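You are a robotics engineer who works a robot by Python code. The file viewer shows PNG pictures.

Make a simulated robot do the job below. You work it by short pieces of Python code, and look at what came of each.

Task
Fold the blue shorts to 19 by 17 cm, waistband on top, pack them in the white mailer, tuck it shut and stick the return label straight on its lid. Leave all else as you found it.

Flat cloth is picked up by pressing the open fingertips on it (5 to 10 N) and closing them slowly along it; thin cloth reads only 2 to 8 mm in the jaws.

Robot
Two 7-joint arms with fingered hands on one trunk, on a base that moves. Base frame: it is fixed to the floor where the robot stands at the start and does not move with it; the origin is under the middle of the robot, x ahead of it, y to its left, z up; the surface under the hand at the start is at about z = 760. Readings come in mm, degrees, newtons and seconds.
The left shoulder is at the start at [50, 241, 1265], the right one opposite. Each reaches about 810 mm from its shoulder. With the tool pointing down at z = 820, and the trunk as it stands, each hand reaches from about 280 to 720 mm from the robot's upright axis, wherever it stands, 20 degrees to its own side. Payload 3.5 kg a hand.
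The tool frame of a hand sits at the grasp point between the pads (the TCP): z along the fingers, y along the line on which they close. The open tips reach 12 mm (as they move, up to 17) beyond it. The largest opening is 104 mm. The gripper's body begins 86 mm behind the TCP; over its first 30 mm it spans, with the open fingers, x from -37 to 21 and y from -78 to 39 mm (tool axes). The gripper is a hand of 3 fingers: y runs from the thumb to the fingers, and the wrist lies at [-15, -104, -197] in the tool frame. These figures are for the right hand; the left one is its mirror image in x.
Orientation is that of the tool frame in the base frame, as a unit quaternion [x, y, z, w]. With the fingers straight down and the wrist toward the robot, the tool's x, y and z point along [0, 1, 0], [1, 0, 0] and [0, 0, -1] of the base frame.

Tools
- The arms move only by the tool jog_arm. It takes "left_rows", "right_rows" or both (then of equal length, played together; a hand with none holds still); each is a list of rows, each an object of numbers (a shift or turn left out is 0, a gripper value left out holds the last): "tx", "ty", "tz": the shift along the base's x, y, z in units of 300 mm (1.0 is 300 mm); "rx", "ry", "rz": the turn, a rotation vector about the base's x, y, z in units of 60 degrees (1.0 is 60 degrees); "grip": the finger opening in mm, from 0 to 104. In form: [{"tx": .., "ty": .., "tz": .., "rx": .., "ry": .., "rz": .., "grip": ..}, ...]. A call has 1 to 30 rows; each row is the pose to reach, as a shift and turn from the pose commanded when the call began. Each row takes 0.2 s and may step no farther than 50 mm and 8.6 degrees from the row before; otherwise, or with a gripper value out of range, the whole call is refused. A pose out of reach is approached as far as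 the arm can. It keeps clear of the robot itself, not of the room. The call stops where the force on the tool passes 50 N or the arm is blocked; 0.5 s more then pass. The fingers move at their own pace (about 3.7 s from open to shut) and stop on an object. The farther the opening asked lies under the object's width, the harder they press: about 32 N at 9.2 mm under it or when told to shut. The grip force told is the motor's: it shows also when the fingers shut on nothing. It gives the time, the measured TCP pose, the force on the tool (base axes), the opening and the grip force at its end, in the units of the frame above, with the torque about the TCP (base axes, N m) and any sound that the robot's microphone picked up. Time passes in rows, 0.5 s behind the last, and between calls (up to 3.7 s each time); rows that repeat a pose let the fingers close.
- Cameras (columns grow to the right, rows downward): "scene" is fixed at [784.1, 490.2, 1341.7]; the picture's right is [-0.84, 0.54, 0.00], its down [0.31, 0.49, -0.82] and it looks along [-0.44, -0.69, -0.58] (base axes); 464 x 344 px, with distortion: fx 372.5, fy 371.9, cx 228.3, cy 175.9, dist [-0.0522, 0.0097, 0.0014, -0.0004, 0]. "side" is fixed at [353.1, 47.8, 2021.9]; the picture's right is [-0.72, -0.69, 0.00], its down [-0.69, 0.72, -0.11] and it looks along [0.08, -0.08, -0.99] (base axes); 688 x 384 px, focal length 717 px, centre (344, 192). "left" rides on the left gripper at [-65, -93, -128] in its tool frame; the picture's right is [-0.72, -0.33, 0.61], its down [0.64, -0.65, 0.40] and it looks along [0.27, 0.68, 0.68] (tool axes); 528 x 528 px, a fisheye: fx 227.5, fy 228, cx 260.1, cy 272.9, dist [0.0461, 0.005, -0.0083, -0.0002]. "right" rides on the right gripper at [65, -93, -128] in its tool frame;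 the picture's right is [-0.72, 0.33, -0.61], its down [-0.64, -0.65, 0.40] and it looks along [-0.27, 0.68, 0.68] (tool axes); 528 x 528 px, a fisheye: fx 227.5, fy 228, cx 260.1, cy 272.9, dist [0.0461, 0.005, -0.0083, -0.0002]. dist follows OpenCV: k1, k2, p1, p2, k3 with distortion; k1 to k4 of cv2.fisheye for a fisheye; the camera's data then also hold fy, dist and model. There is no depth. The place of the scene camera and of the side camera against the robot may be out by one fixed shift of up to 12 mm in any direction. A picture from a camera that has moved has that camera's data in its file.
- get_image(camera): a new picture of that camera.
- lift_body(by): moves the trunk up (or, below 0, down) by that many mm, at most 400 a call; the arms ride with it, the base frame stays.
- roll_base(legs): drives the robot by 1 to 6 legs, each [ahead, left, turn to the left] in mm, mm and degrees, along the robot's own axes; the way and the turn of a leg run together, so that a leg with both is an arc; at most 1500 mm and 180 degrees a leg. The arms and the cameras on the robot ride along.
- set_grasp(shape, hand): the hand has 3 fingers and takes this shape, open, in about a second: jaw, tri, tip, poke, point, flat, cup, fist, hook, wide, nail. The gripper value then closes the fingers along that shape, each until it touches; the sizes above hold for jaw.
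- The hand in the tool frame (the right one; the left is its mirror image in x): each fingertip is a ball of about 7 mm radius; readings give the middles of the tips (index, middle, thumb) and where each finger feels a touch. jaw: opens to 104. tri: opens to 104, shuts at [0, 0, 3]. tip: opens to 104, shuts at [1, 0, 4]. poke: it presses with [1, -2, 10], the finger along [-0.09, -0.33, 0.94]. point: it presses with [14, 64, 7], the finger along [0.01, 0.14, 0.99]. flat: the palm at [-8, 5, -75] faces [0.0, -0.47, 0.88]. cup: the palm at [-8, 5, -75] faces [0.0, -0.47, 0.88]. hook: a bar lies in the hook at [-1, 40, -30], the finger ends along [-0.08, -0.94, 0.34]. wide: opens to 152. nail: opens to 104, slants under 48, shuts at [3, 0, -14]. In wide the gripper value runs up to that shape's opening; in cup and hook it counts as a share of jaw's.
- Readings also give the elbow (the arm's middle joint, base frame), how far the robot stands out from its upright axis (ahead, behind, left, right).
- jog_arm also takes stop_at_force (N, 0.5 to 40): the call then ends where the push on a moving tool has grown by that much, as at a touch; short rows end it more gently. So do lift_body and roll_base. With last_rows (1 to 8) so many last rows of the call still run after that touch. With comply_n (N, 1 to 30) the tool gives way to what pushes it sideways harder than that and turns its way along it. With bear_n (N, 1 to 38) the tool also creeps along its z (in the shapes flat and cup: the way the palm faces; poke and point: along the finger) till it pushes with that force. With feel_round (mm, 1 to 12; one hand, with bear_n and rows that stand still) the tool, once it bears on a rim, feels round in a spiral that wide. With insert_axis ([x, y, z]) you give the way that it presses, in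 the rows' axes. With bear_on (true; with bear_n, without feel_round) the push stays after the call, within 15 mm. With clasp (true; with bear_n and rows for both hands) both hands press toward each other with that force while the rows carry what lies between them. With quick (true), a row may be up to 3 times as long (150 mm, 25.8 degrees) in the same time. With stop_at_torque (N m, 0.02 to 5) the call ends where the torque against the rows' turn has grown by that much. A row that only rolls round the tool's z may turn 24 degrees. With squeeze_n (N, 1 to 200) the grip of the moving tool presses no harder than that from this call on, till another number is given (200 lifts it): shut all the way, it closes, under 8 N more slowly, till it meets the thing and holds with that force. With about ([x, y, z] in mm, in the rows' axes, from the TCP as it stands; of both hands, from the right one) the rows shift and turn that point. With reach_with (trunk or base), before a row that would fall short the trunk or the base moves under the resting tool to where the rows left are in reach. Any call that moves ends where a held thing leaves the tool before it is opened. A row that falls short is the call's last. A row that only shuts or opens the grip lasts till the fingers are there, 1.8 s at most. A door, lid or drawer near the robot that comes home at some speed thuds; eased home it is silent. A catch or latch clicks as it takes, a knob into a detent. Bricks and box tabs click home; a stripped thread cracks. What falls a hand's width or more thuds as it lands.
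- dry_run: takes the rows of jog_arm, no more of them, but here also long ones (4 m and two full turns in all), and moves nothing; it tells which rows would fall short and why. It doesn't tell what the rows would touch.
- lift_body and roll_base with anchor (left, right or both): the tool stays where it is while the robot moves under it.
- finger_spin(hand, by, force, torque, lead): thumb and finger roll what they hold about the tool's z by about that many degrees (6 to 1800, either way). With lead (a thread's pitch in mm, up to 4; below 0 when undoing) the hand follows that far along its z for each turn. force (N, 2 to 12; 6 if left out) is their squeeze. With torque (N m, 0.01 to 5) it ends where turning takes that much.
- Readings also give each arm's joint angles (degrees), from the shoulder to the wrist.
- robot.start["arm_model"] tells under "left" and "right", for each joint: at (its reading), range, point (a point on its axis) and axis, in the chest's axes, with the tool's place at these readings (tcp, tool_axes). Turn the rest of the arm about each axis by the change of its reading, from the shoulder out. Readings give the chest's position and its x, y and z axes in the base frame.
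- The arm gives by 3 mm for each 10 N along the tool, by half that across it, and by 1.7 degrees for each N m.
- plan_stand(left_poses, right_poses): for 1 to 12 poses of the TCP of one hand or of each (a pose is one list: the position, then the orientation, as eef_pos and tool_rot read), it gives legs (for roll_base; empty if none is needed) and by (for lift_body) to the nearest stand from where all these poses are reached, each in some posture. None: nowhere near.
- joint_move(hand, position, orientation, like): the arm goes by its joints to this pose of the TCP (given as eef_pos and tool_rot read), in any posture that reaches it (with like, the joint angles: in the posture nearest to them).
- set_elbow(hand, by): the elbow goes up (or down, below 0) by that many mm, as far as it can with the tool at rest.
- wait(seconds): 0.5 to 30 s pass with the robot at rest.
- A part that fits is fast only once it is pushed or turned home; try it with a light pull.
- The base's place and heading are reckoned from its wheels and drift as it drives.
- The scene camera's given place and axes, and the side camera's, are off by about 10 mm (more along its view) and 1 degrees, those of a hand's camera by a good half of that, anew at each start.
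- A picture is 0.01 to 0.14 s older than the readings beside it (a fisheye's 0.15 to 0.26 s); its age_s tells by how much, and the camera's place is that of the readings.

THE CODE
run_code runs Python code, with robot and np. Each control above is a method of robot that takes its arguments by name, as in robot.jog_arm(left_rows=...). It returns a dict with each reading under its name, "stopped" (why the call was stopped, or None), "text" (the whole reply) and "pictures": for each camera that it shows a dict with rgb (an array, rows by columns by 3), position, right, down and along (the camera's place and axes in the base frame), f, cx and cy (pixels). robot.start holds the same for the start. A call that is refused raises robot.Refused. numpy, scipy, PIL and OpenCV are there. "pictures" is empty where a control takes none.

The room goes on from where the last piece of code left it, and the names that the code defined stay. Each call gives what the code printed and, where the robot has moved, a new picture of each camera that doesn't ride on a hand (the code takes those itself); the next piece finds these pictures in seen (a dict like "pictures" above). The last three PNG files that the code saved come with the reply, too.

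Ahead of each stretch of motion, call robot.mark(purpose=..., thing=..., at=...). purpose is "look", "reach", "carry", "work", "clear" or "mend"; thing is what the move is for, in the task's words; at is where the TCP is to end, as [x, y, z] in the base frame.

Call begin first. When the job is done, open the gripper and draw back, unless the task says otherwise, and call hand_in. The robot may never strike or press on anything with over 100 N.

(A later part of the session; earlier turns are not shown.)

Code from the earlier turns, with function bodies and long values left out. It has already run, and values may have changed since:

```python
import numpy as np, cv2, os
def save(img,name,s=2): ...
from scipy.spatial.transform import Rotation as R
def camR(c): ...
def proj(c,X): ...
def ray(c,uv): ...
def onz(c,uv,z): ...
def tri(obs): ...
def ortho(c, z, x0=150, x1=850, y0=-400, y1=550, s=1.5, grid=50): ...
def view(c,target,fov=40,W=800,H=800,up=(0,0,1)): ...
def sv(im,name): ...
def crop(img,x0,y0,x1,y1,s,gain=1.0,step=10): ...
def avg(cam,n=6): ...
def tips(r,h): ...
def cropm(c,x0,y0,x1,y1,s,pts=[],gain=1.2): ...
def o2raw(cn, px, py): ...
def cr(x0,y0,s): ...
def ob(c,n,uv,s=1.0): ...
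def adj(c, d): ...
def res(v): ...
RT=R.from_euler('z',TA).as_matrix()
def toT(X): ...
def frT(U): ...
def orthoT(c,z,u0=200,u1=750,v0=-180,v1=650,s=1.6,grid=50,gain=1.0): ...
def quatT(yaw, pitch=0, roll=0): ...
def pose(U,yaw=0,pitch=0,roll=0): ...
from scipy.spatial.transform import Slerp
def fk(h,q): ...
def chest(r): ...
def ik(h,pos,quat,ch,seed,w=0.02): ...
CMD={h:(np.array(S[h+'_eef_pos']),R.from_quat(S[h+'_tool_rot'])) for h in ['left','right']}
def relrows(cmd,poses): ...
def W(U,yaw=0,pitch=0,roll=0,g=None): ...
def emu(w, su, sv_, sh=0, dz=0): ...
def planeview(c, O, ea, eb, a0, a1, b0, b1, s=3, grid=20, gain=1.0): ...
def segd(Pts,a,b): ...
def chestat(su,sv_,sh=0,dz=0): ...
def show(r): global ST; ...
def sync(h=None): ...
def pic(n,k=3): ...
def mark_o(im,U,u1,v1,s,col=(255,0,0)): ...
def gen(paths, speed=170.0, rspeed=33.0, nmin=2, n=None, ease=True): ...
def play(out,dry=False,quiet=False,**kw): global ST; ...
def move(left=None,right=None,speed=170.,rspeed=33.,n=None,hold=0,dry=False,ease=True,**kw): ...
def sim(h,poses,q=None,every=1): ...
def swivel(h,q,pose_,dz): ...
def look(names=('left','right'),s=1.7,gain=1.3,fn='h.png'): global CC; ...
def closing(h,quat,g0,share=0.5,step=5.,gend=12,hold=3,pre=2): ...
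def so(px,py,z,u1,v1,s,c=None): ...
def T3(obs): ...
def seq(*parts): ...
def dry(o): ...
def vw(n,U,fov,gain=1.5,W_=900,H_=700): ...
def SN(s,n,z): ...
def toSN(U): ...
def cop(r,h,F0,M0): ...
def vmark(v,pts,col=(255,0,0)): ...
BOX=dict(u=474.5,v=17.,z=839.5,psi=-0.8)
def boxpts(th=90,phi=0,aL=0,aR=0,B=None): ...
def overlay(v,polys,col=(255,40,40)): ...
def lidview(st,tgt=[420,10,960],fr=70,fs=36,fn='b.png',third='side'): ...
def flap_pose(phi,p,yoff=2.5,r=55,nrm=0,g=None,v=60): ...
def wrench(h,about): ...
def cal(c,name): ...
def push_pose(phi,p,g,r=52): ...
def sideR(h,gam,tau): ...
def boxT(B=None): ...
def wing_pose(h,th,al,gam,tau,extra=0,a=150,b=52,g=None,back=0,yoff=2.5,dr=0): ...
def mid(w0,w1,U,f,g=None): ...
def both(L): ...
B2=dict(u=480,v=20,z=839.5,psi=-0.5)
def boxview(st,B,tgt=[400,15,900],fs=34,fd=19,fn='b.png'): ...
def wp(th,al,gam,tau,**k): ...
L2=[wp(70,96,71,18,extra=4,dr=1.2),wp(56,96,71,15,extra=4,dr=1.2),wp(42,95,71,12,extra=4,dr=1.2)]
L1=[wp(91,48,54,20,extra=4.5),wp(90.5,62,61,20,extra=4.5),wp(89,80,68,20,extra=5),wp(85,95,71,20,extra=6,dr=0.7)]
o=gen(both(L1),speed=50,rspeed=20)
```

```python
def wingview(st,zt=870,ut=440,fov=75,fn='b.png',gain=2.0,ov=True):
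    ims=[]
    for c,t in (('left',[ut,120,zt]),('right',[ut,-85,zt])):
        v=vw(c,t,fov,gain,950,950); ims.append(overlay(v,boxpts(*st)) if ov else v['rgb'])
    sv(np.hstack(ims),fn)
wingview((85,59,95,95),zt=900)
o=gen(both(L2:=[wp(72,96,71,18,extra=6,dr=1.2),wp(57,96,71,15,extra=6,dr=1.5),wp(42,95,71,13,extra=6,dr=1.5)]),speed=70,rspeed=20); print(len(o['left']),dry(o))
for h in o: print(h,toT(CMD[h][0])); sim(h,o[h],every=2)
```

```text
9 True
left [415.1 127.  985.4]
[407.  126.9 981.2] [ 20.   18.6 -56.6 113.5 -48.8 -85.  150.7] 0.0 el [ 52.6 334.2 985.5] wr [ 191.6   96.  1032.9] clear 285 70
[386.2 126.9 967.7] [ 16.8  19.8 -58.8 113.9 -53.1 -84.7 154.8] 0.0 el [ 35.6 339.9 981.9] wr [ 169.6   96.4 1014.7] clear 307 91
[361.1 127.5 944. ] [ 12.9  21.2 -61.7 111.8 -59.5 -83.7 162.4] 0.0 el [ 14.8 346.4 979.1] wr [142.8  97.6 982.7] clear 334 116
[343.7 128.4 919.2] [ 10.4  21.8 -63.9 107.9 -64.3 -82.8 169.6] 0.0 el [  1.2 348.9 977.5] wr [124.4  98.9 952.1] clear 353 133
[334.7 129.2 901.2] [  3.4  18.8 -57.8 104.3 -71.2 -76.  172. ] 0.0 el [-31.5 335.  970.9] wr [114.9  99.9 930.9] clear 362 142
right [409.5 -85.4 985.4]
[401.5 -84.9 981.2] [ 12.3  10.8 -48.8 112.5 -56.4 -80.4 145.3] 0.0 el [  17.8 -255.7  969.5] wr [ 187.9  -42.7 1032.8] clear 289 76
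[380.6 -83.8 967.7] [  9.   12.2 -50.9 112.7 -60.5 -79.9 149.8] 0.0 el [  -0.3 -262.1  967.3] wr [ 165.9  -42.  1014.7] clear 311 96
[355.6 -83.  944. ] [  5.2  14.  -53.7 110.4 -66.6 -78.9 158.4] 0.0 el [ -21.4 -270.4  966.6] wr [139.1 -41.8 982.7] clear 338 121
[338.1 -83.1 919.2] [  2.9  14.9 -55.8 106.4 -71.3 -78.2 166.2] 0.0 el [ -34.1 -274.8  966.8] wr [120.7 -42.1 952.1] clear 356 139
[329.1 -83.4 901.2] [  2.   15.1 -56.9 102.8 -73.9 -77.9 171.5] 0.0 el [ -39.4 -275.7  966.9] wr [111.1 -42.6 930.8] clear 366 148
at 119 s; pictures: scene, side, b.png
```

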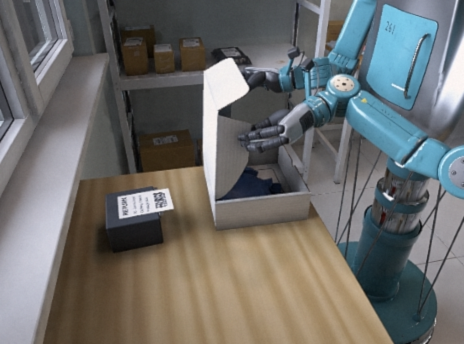

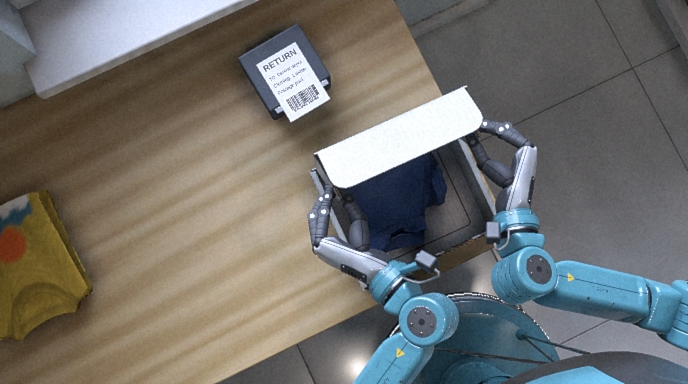

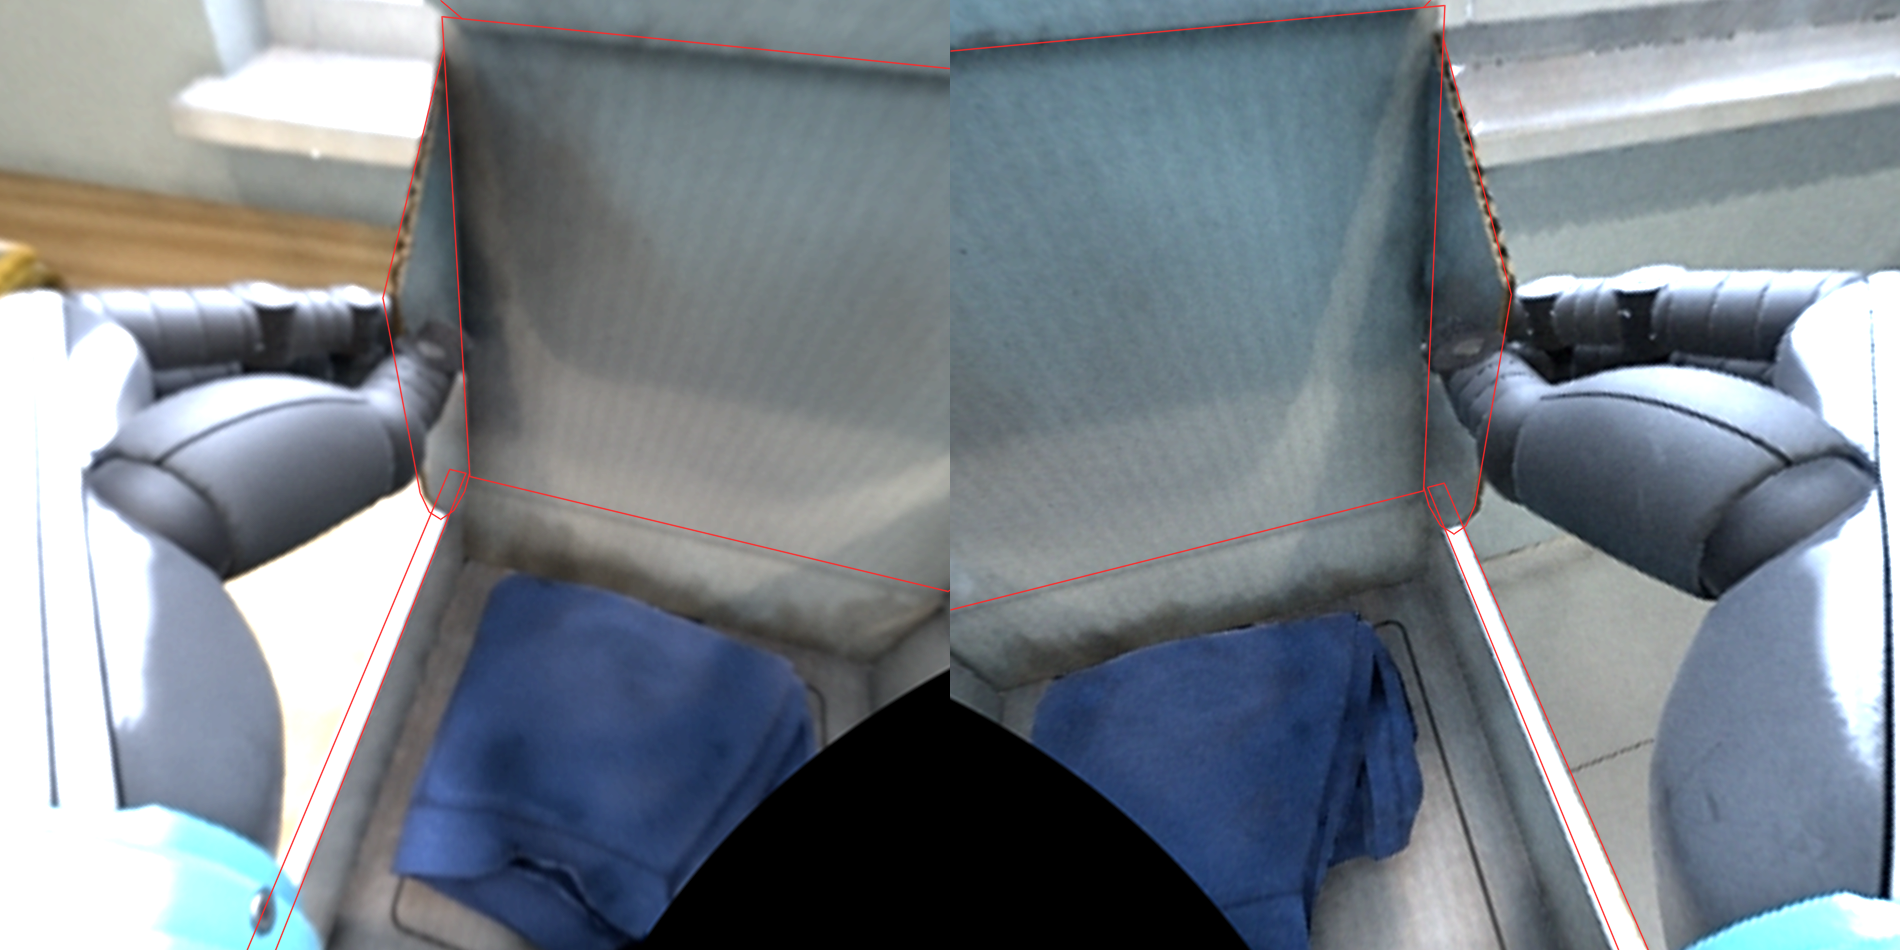

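```python
robot.mark(purpose='work',thing="lid of the white mailer",at=[round(x) for x in both(L2)['left'][-1][0]])
o=gen(both([wp(74,95.5,71,18,extra=6,dr=1.2),wp(62,95.5,71,16,extra=6,dr=1.5)]),speed=60,rspeed=20); print(len(o['left']))
r=play(o)
look()
boxview((62,59,96,96),BOX,fd=24)
wingview((62,59,96,96),zt=870,ut=420,fn='c.png')
```

```text
6
t 120.5 stopped: None base [-82.3, 50.6, -20.8] chest [-49.2, 40.3, 1266.7]
left T [365.  132.2 951.3] y [0.33, 0.95, -0.0] z [0.91, -0.32, -0.26] F [0.4 7.3 5.7] gap 0.0 gf 16.2 el [ 17.1 344.8 979. ]
    q [13.3, 20.9, -60.9, 112.2, -59.3, -84.7, 161.8] tips [[-4.2, 6.3, 5.7], [11.7, 5.6, 4.0], [1.4, -9.4, 2.6]]
right T [357.9 -87.4 950.2] y [0.28, -0.96, 0.01] z [0.93, 0.27, -0.26] F [-3.5 -3.1  4.2] gap 0.0 gf 15.9 el [ -19.1 -269.5  967. ]
    q [5.6, 13.7, -53.4, 110.5, -67.1, -79.8, 157.7] tips [[4.3, 6.7, 4.0], [-10.5, 5.8, 2.3], [-0.5, -7.8, 2.8]]
  * left_touch [[-3.9, 2.2, 5.1], [10.4, 0.4, 5.4], [2.3, -6.9, -5.3]]
  * right_touch [[4.7, 2.5, 5.4], [-9.1, 0.5, 5.8], [0.4, -4.0, -2.8]]
  * left joints allow a turn about the tool's z of [350.0, -80.0]
  * right joints allow a turn about the tool's z of [70.0, -350.0]
at 121 s; pictures: scene, side, h.png, b.png, c.png
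```

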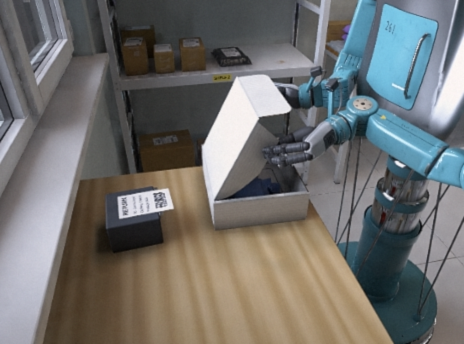

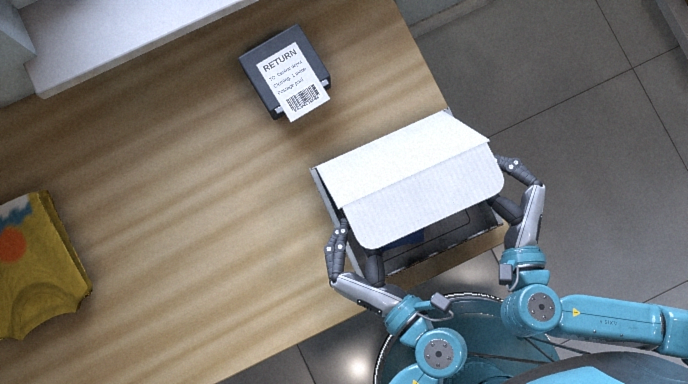

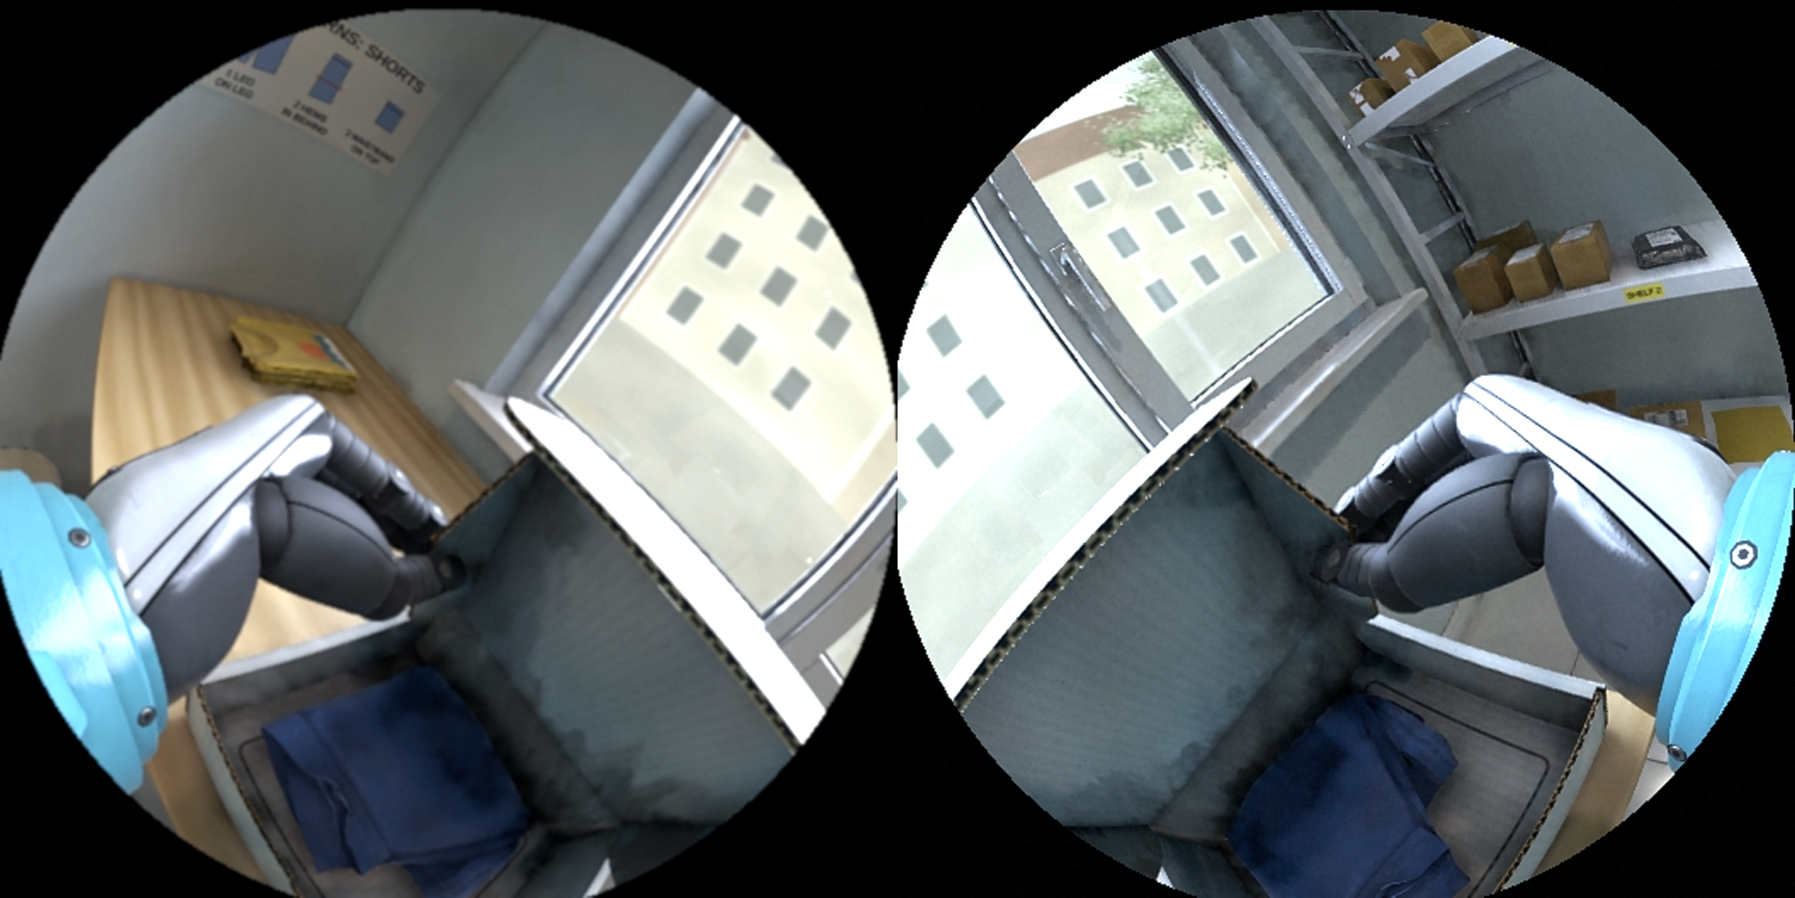

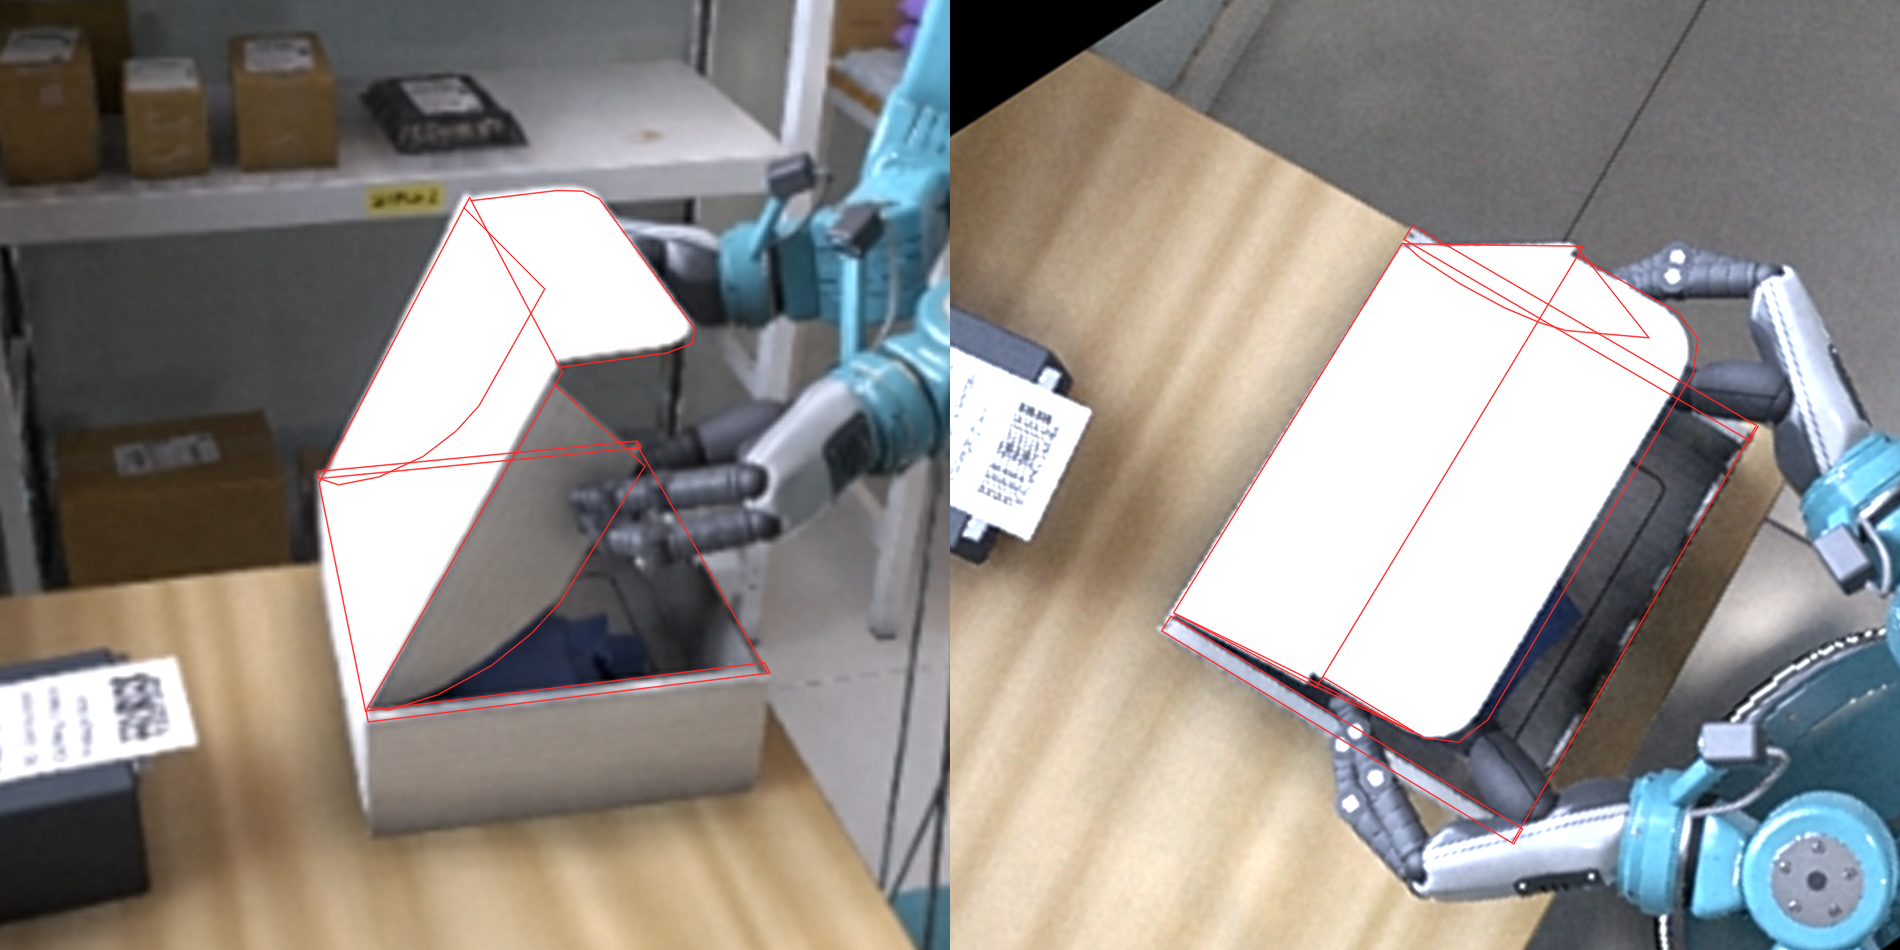

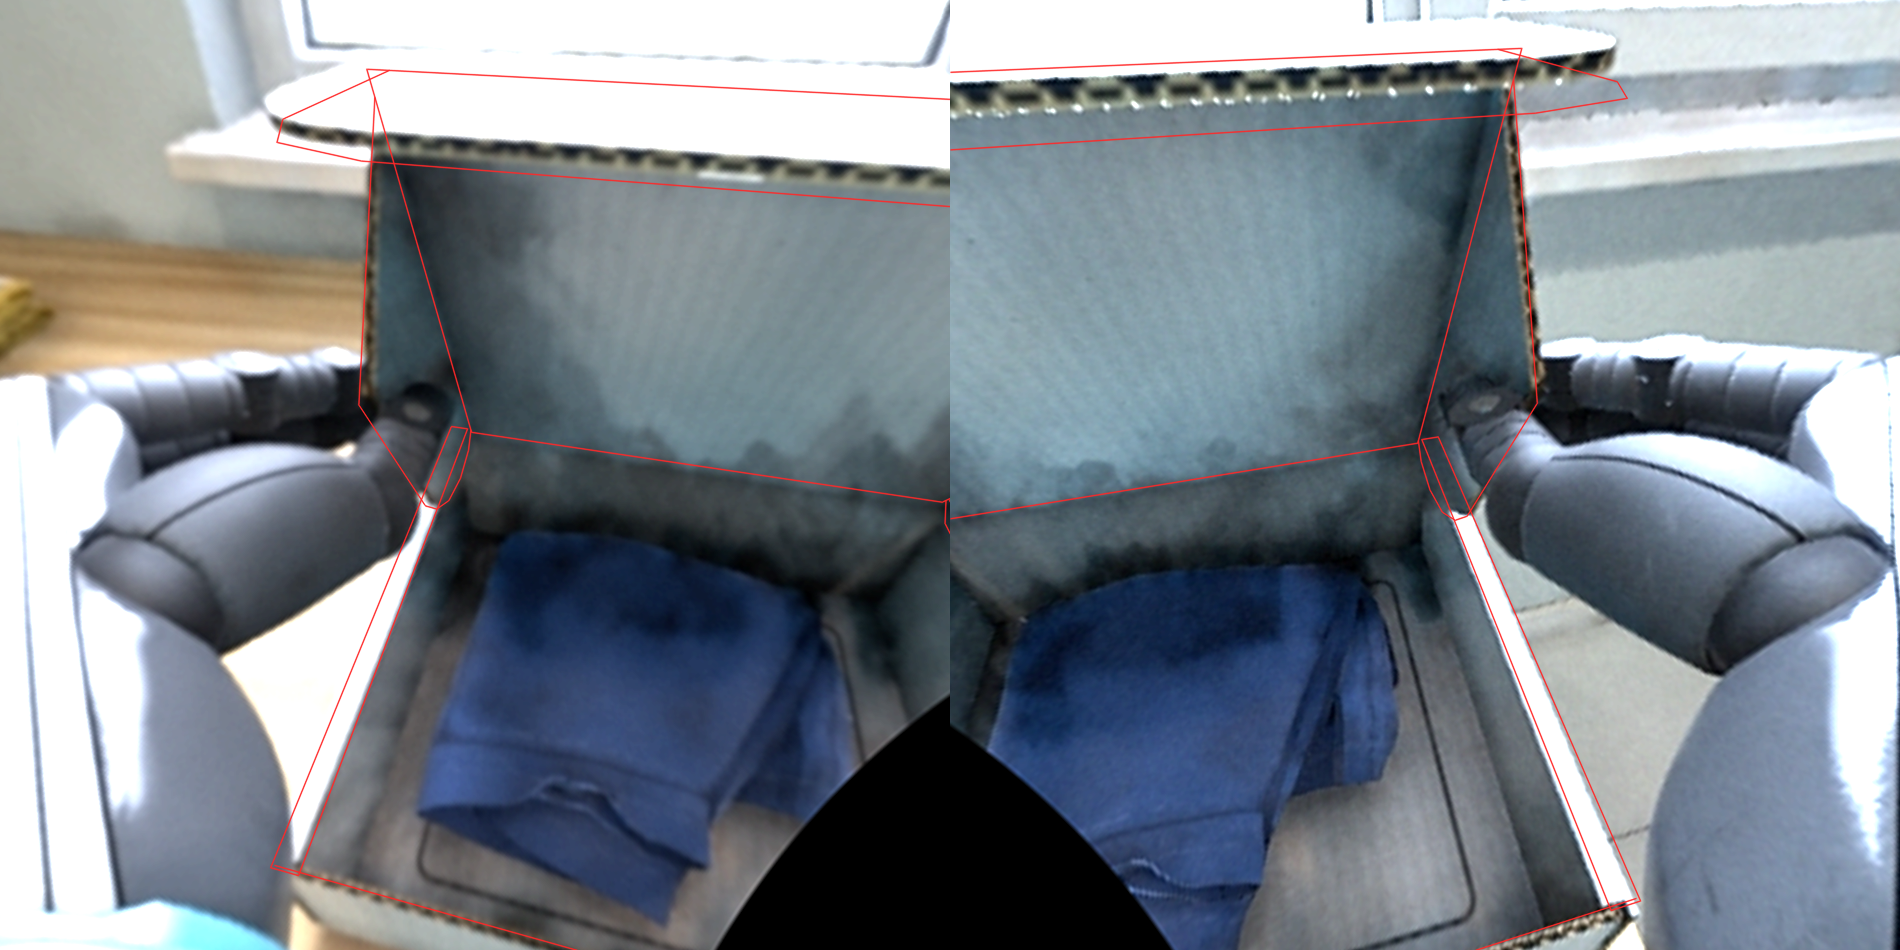

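```python
o=gen(both([wp(52,95.5,71,14,extra=6,dr=1.5),wp(43.5,94.5,71,13,extra=5.5,dr=1.5),wp(42,91,70,13,extra=3,dr=1.2)]),speed=55,rspeed=20); print(len(o['left']))
if dry(o):
    r=play(o)
    look()
    boxview((43,58,91,91),BOX,fd=24)
    wingview((43,58,91,91),zt=860,ut=400,fn='c.png')
```

```text
6
t 122.2 stopped: None base [-82.3, 50.6, -20.8] chest [-48.7, 40.1, 1267.0]
left T [335.3 139.3 903.1] y [0.35, 0.94, 0.0] z [0.91, -0.34, -0.22] F [1.5 4.1 4. ] gap 0.0 gf 16.1 el [-32.5 343.  974. ]
    q [3.1, 20.5, -57.2, 105.3, -71.1, -75.5, 172.9] tips [[-3.3, 5.6, 4.3], [11.7, 5.6, 4.0], [2.7, -8.9, 1.9]]
right T [328.5 -92.6 902.9] y [0.31, -0.95, 0.01] z [0.93, 0.3, -0.21] F [-1.9 -1.7  1.6] gap 0.0 gf 16.2 el [ -42.5 -283.9  969. ]
    q [1.2, 16.7, -56.1, 103.6, -74.5, -76.8, 172.3] tips [[4.3, 6.7, 4.0], [-12.8, 6.9, 3.9], [-2.4, -7.3, 3.0]]
  * left_touch [[-4.1, 1.6, 5.9], [10.8, -0.2, 6.9], [3.4, -3.9, 0.8]]
  * right_touch [[4.2, 3.3, 4.4], [-12.5, 2.8, 5.6], [-2.1, -1.3, 1.4]]
  * left joints allow a turn about the tool's z of [250.0, -90.0]
  * right joints allow a turn about the tool's z of [70.0, -240.0]
at 122 s; pictures: scene, side, h.png, b.png, c.png
```

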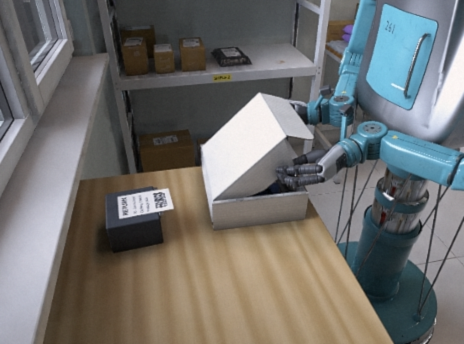

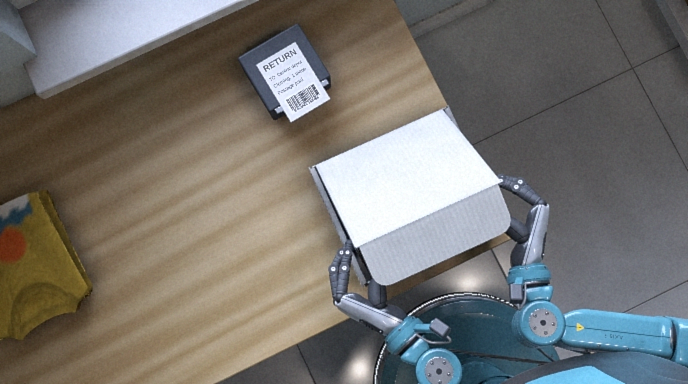

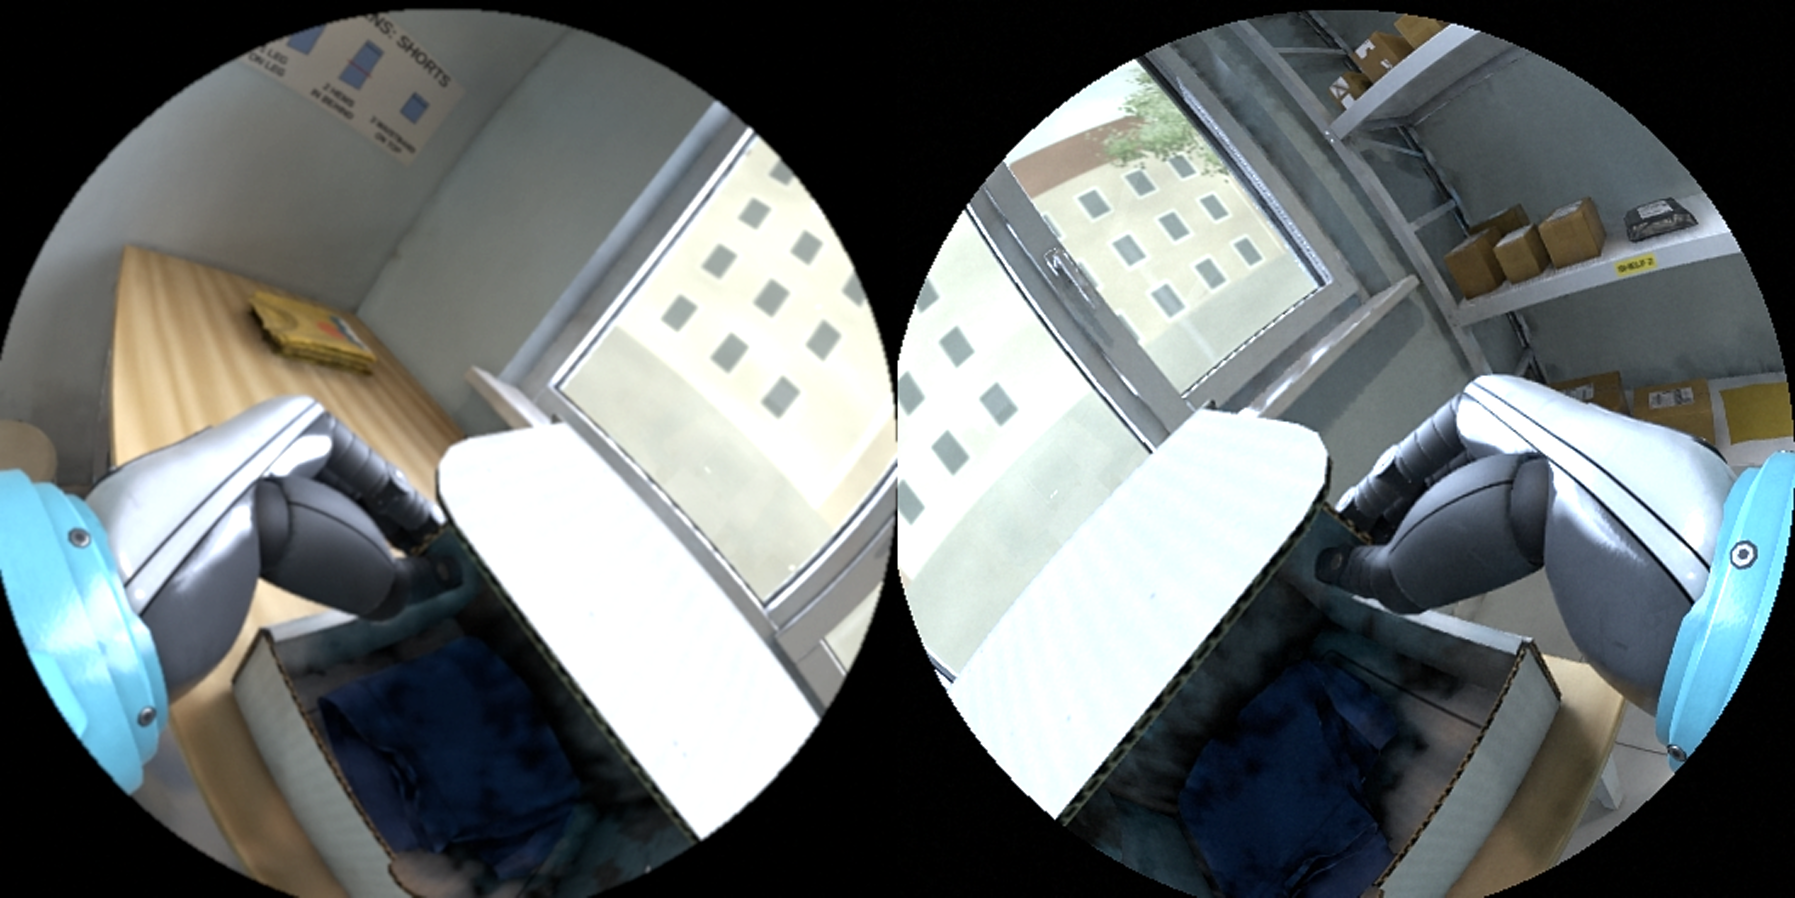

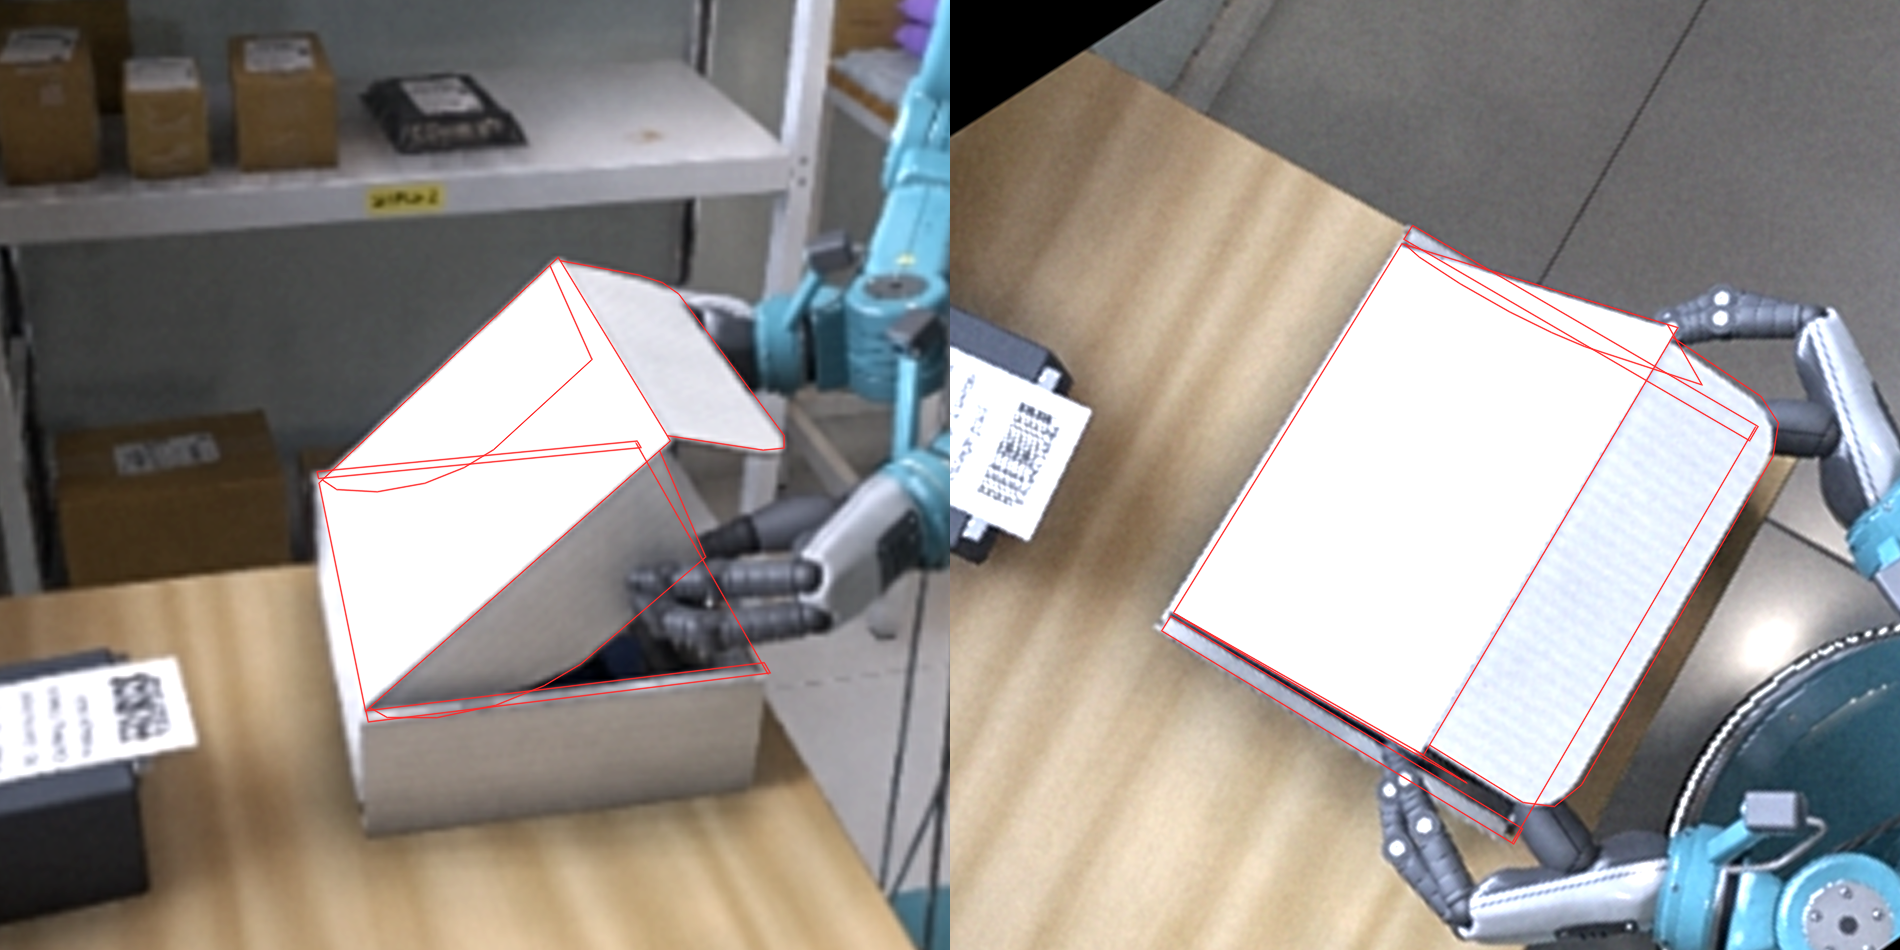

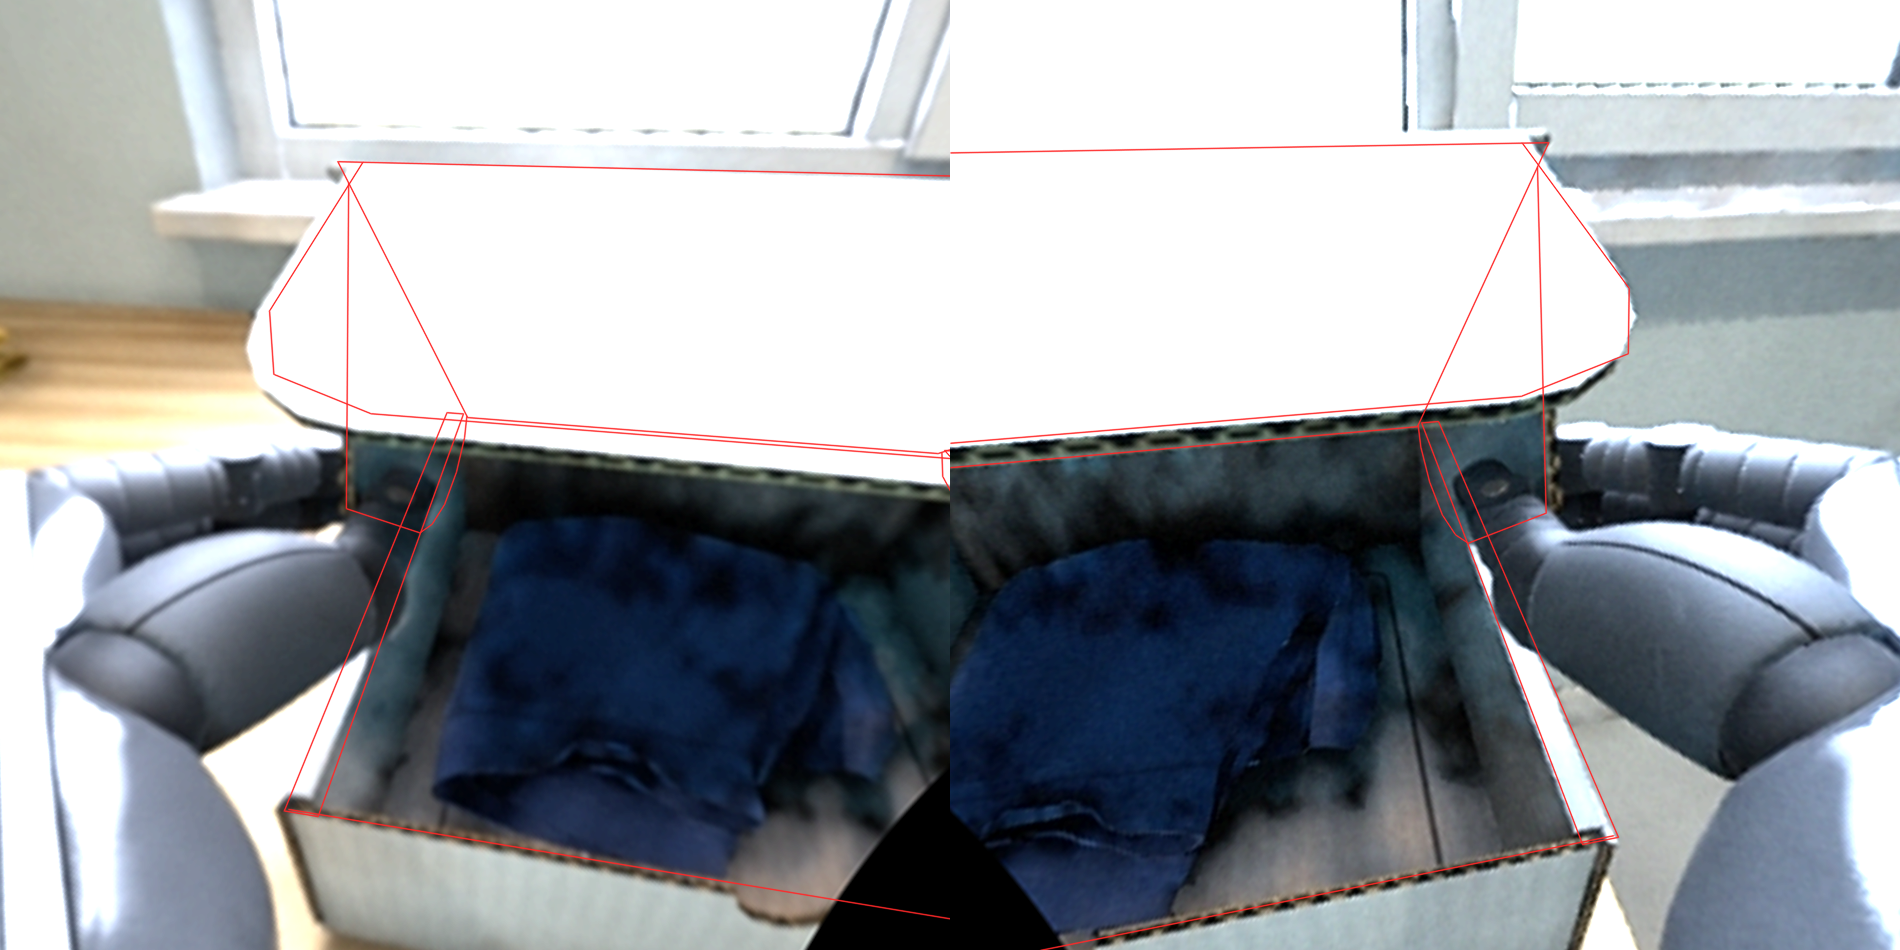

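```python
BOX.update(u=483.3,v=19.5,psi=-1.6)
TIPS={'right':np.array([[6,6.5,4],[-11,6.5,4],[0,-7.5,2.8]]),'left':np.array([[-6,6.5,4],[11,6.5,4],[0,-7.5,2.8]])}
def RTm(yaw,pitch,roll=0): return RT.T@R.from_quat(quatT(yaw,pitch,roll)).as_matrix()
def touch_pose(h,Pt,n,M,pen=0,g=None,tipsel=None):
    # Pt: surface point (T), n: push direction (T), M: tool axes in T
    tp=TIPS[h]@M.T; i=int(np.argmax(tp@n)) if tipsel is None else tipsel
    return (frT(Pt-(7.5-pen)*n-tp[i]),R.from_matrix(RT@M),g)
def press_pose(th,a,v,p=-5,yaw=5,pen=0,g=None,h='right',tipsel=2):
    t=np.radians(th); Rb,O=boxT(); ea=np.array([-np.cos(t),0,np.sin(t)]); en=np.array([-np.sin(t),0,-np.cos(t)])
    return touch_pose(h,O+Rb@(a*ea-1.5*en+np.array([0,v,0])),Rb@en,RTm(yaw,p),pen,g,tipsel)
def SW(h,U,gam,tau,g=None): return (frT(U),R.from_matrix(RT@sideR(h,gam,tau)),g)
def rmix(w0,w1,f,U,g=None): return (frT(U),Slerp([0,1],R.concatenate([w0[1],w1[1]]))(f),g)
w1=SW('right',[287,-96,908],68,16); w2=SW('right',[274,-158,920],52,30)
w5=press_pose(43,112,-8); w4b=press_pose(43,112,-8,pen=-22)
PR=[w1,w2,rmix(w2,w5,.42,[300,-165,1005],0),rmix(w2,w5,.85,[385,-50,1020]),(frT(toT(w5[0])+[6,0,30]),w5[1],None),w5]
o=gen({'right':PR},speed=150,rspeed=36); print(len(o['right']),dry(o)); q=sim('right',o['right'],every=2)
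print(toT(CMD['right'][0]),toT(w5[0]))
```

```text
['right hand would fall short: row 9, 10, 11, 12, 13 (row 9: joint 4 at its end (1 is at the shoulder); short by 8.0 mm and 2.0 degrees; another posture of the arm reaches the last pose; with reach_with the robot looks for a place from which the rows are in reach)']
22 False
[309.1 -91.  903.9] [ -1.3  18.9 -57.1 108.  -73.8 -76.8 170. ] 0.0 el [ -55.9 -295.1  972.1] wr [ 90.2 -59.  937.5] clear 387 168
[282.3 -99.5 909.3] [ -4.8  24.6 -58.1 116.  -71.4 -76.1 165.6] 0.0 el [ -72.7 -323.9  982.5] wr [ 63.9 -81.3 954. ] clear 413 195
[ 273.1 -135.3  914.3] [ -6.   38.1 -55.8 127.  -59.6 -71.8 159.2] 0.0 el [ -71.5 -388.  1014.9] wr [  59.7 -143.1  981.1] clear 417 204
[ 275.5 -160.9  925.8] [ -2.6  51.2 -53.5 135.4 -43.4 -68.1 150.3] 0.0 el [ -50.2 -441.  1057.9] wr [  74.3 -193.6 1017.9] clear 404 201
[ 285.2 -166.7  968.1] [  8.5  59.9 -52.9 144.  -22.7 -70.  133.2] 5.2 el [ -12.  -469.8 1095.7] wr [ 102.5 -215.1 1078.7] clear 383 192
[ 300.2 -164.9 1005.1] [ 31.8  64.3 -55.9 144.    8.5 -70.4 114.1] 19.6 el [  42.9 -482.  1136.9] wr [ 158.8 -227.3 1140.6] clear 345 177
[ 334.3 -124.9 1015. ] [ 48.4  50.6 -59.9 139.7  22.9 -86.2  96.2] 0.0 el [ 115.2 -438.1 1122.8] wr [ 197.4 -177.6 1183.9] clear 297 143
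[ 375.3  -65.1 1019.7] [ 61.2  33.5 -64.4 122.9  32.  -93.   81.7] 0.0 el [ 188.1 -365.4 1128.7] wr [ 262.9 -107.8 1208.4] clear 230 102
[ 401.6  -23.  1008.4] [ 66.3  22.9 -68.1 108.6  34.4 -92.5  73.4] 0.0 el [ 218.1 -313.6 1137.3] wr [ 303.6  -56.3 1206.7] clear 192 75
[418.7   7.7 973.4] [ 66.8  15.6 -72.   96.3  33.4 -88.   68.3] 0.0 el [ 226.9 -275.5 1133.3] wr [ 329.3  -18.7 1176.8] clear 157 58
[419.4  15.2 941.7] [ 65.2  13.4 -74.6  91.4  31.9 -84.7  66.4] 0.0 el [ 224.3 -263.7 1124.1] wr [ 334.2   -7.4 1147.3] clear 145 58
[415.   14.3 924.6] [ 63.6  13.7 -75.7  91.1  30.3 -83.1  67.1] 0.0 el [ 219.6 -265.1 1116.1] wr [ 329.8   -8.3 1130.2] clear 147 62
[328.5 -90.1 901.1] [415.   14.3 924.6]
at 122 s; pictures: scene, side
```

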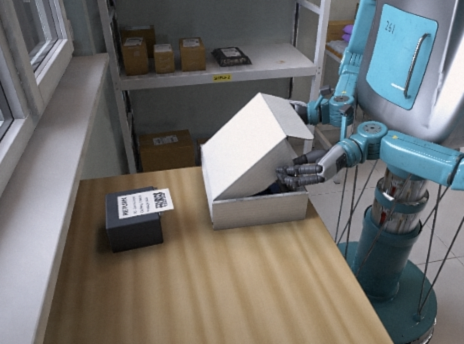

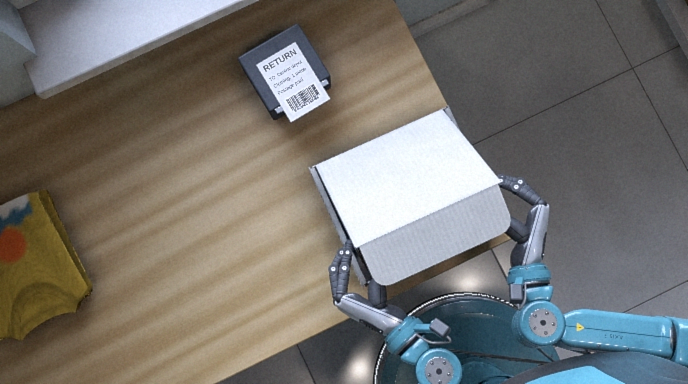

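```python
from scipy.spatial import cKDTree
from matplotlib.path import Path as MPath
```

```text
Traceback (most recent call last):
  File "code79", line 2, in <module>
    from matplotlib.path import Path as MPath
ModuleNotFoundError: No module named 'matplotlib'
at 122 s; pictures: none, as the robot has not moved
```

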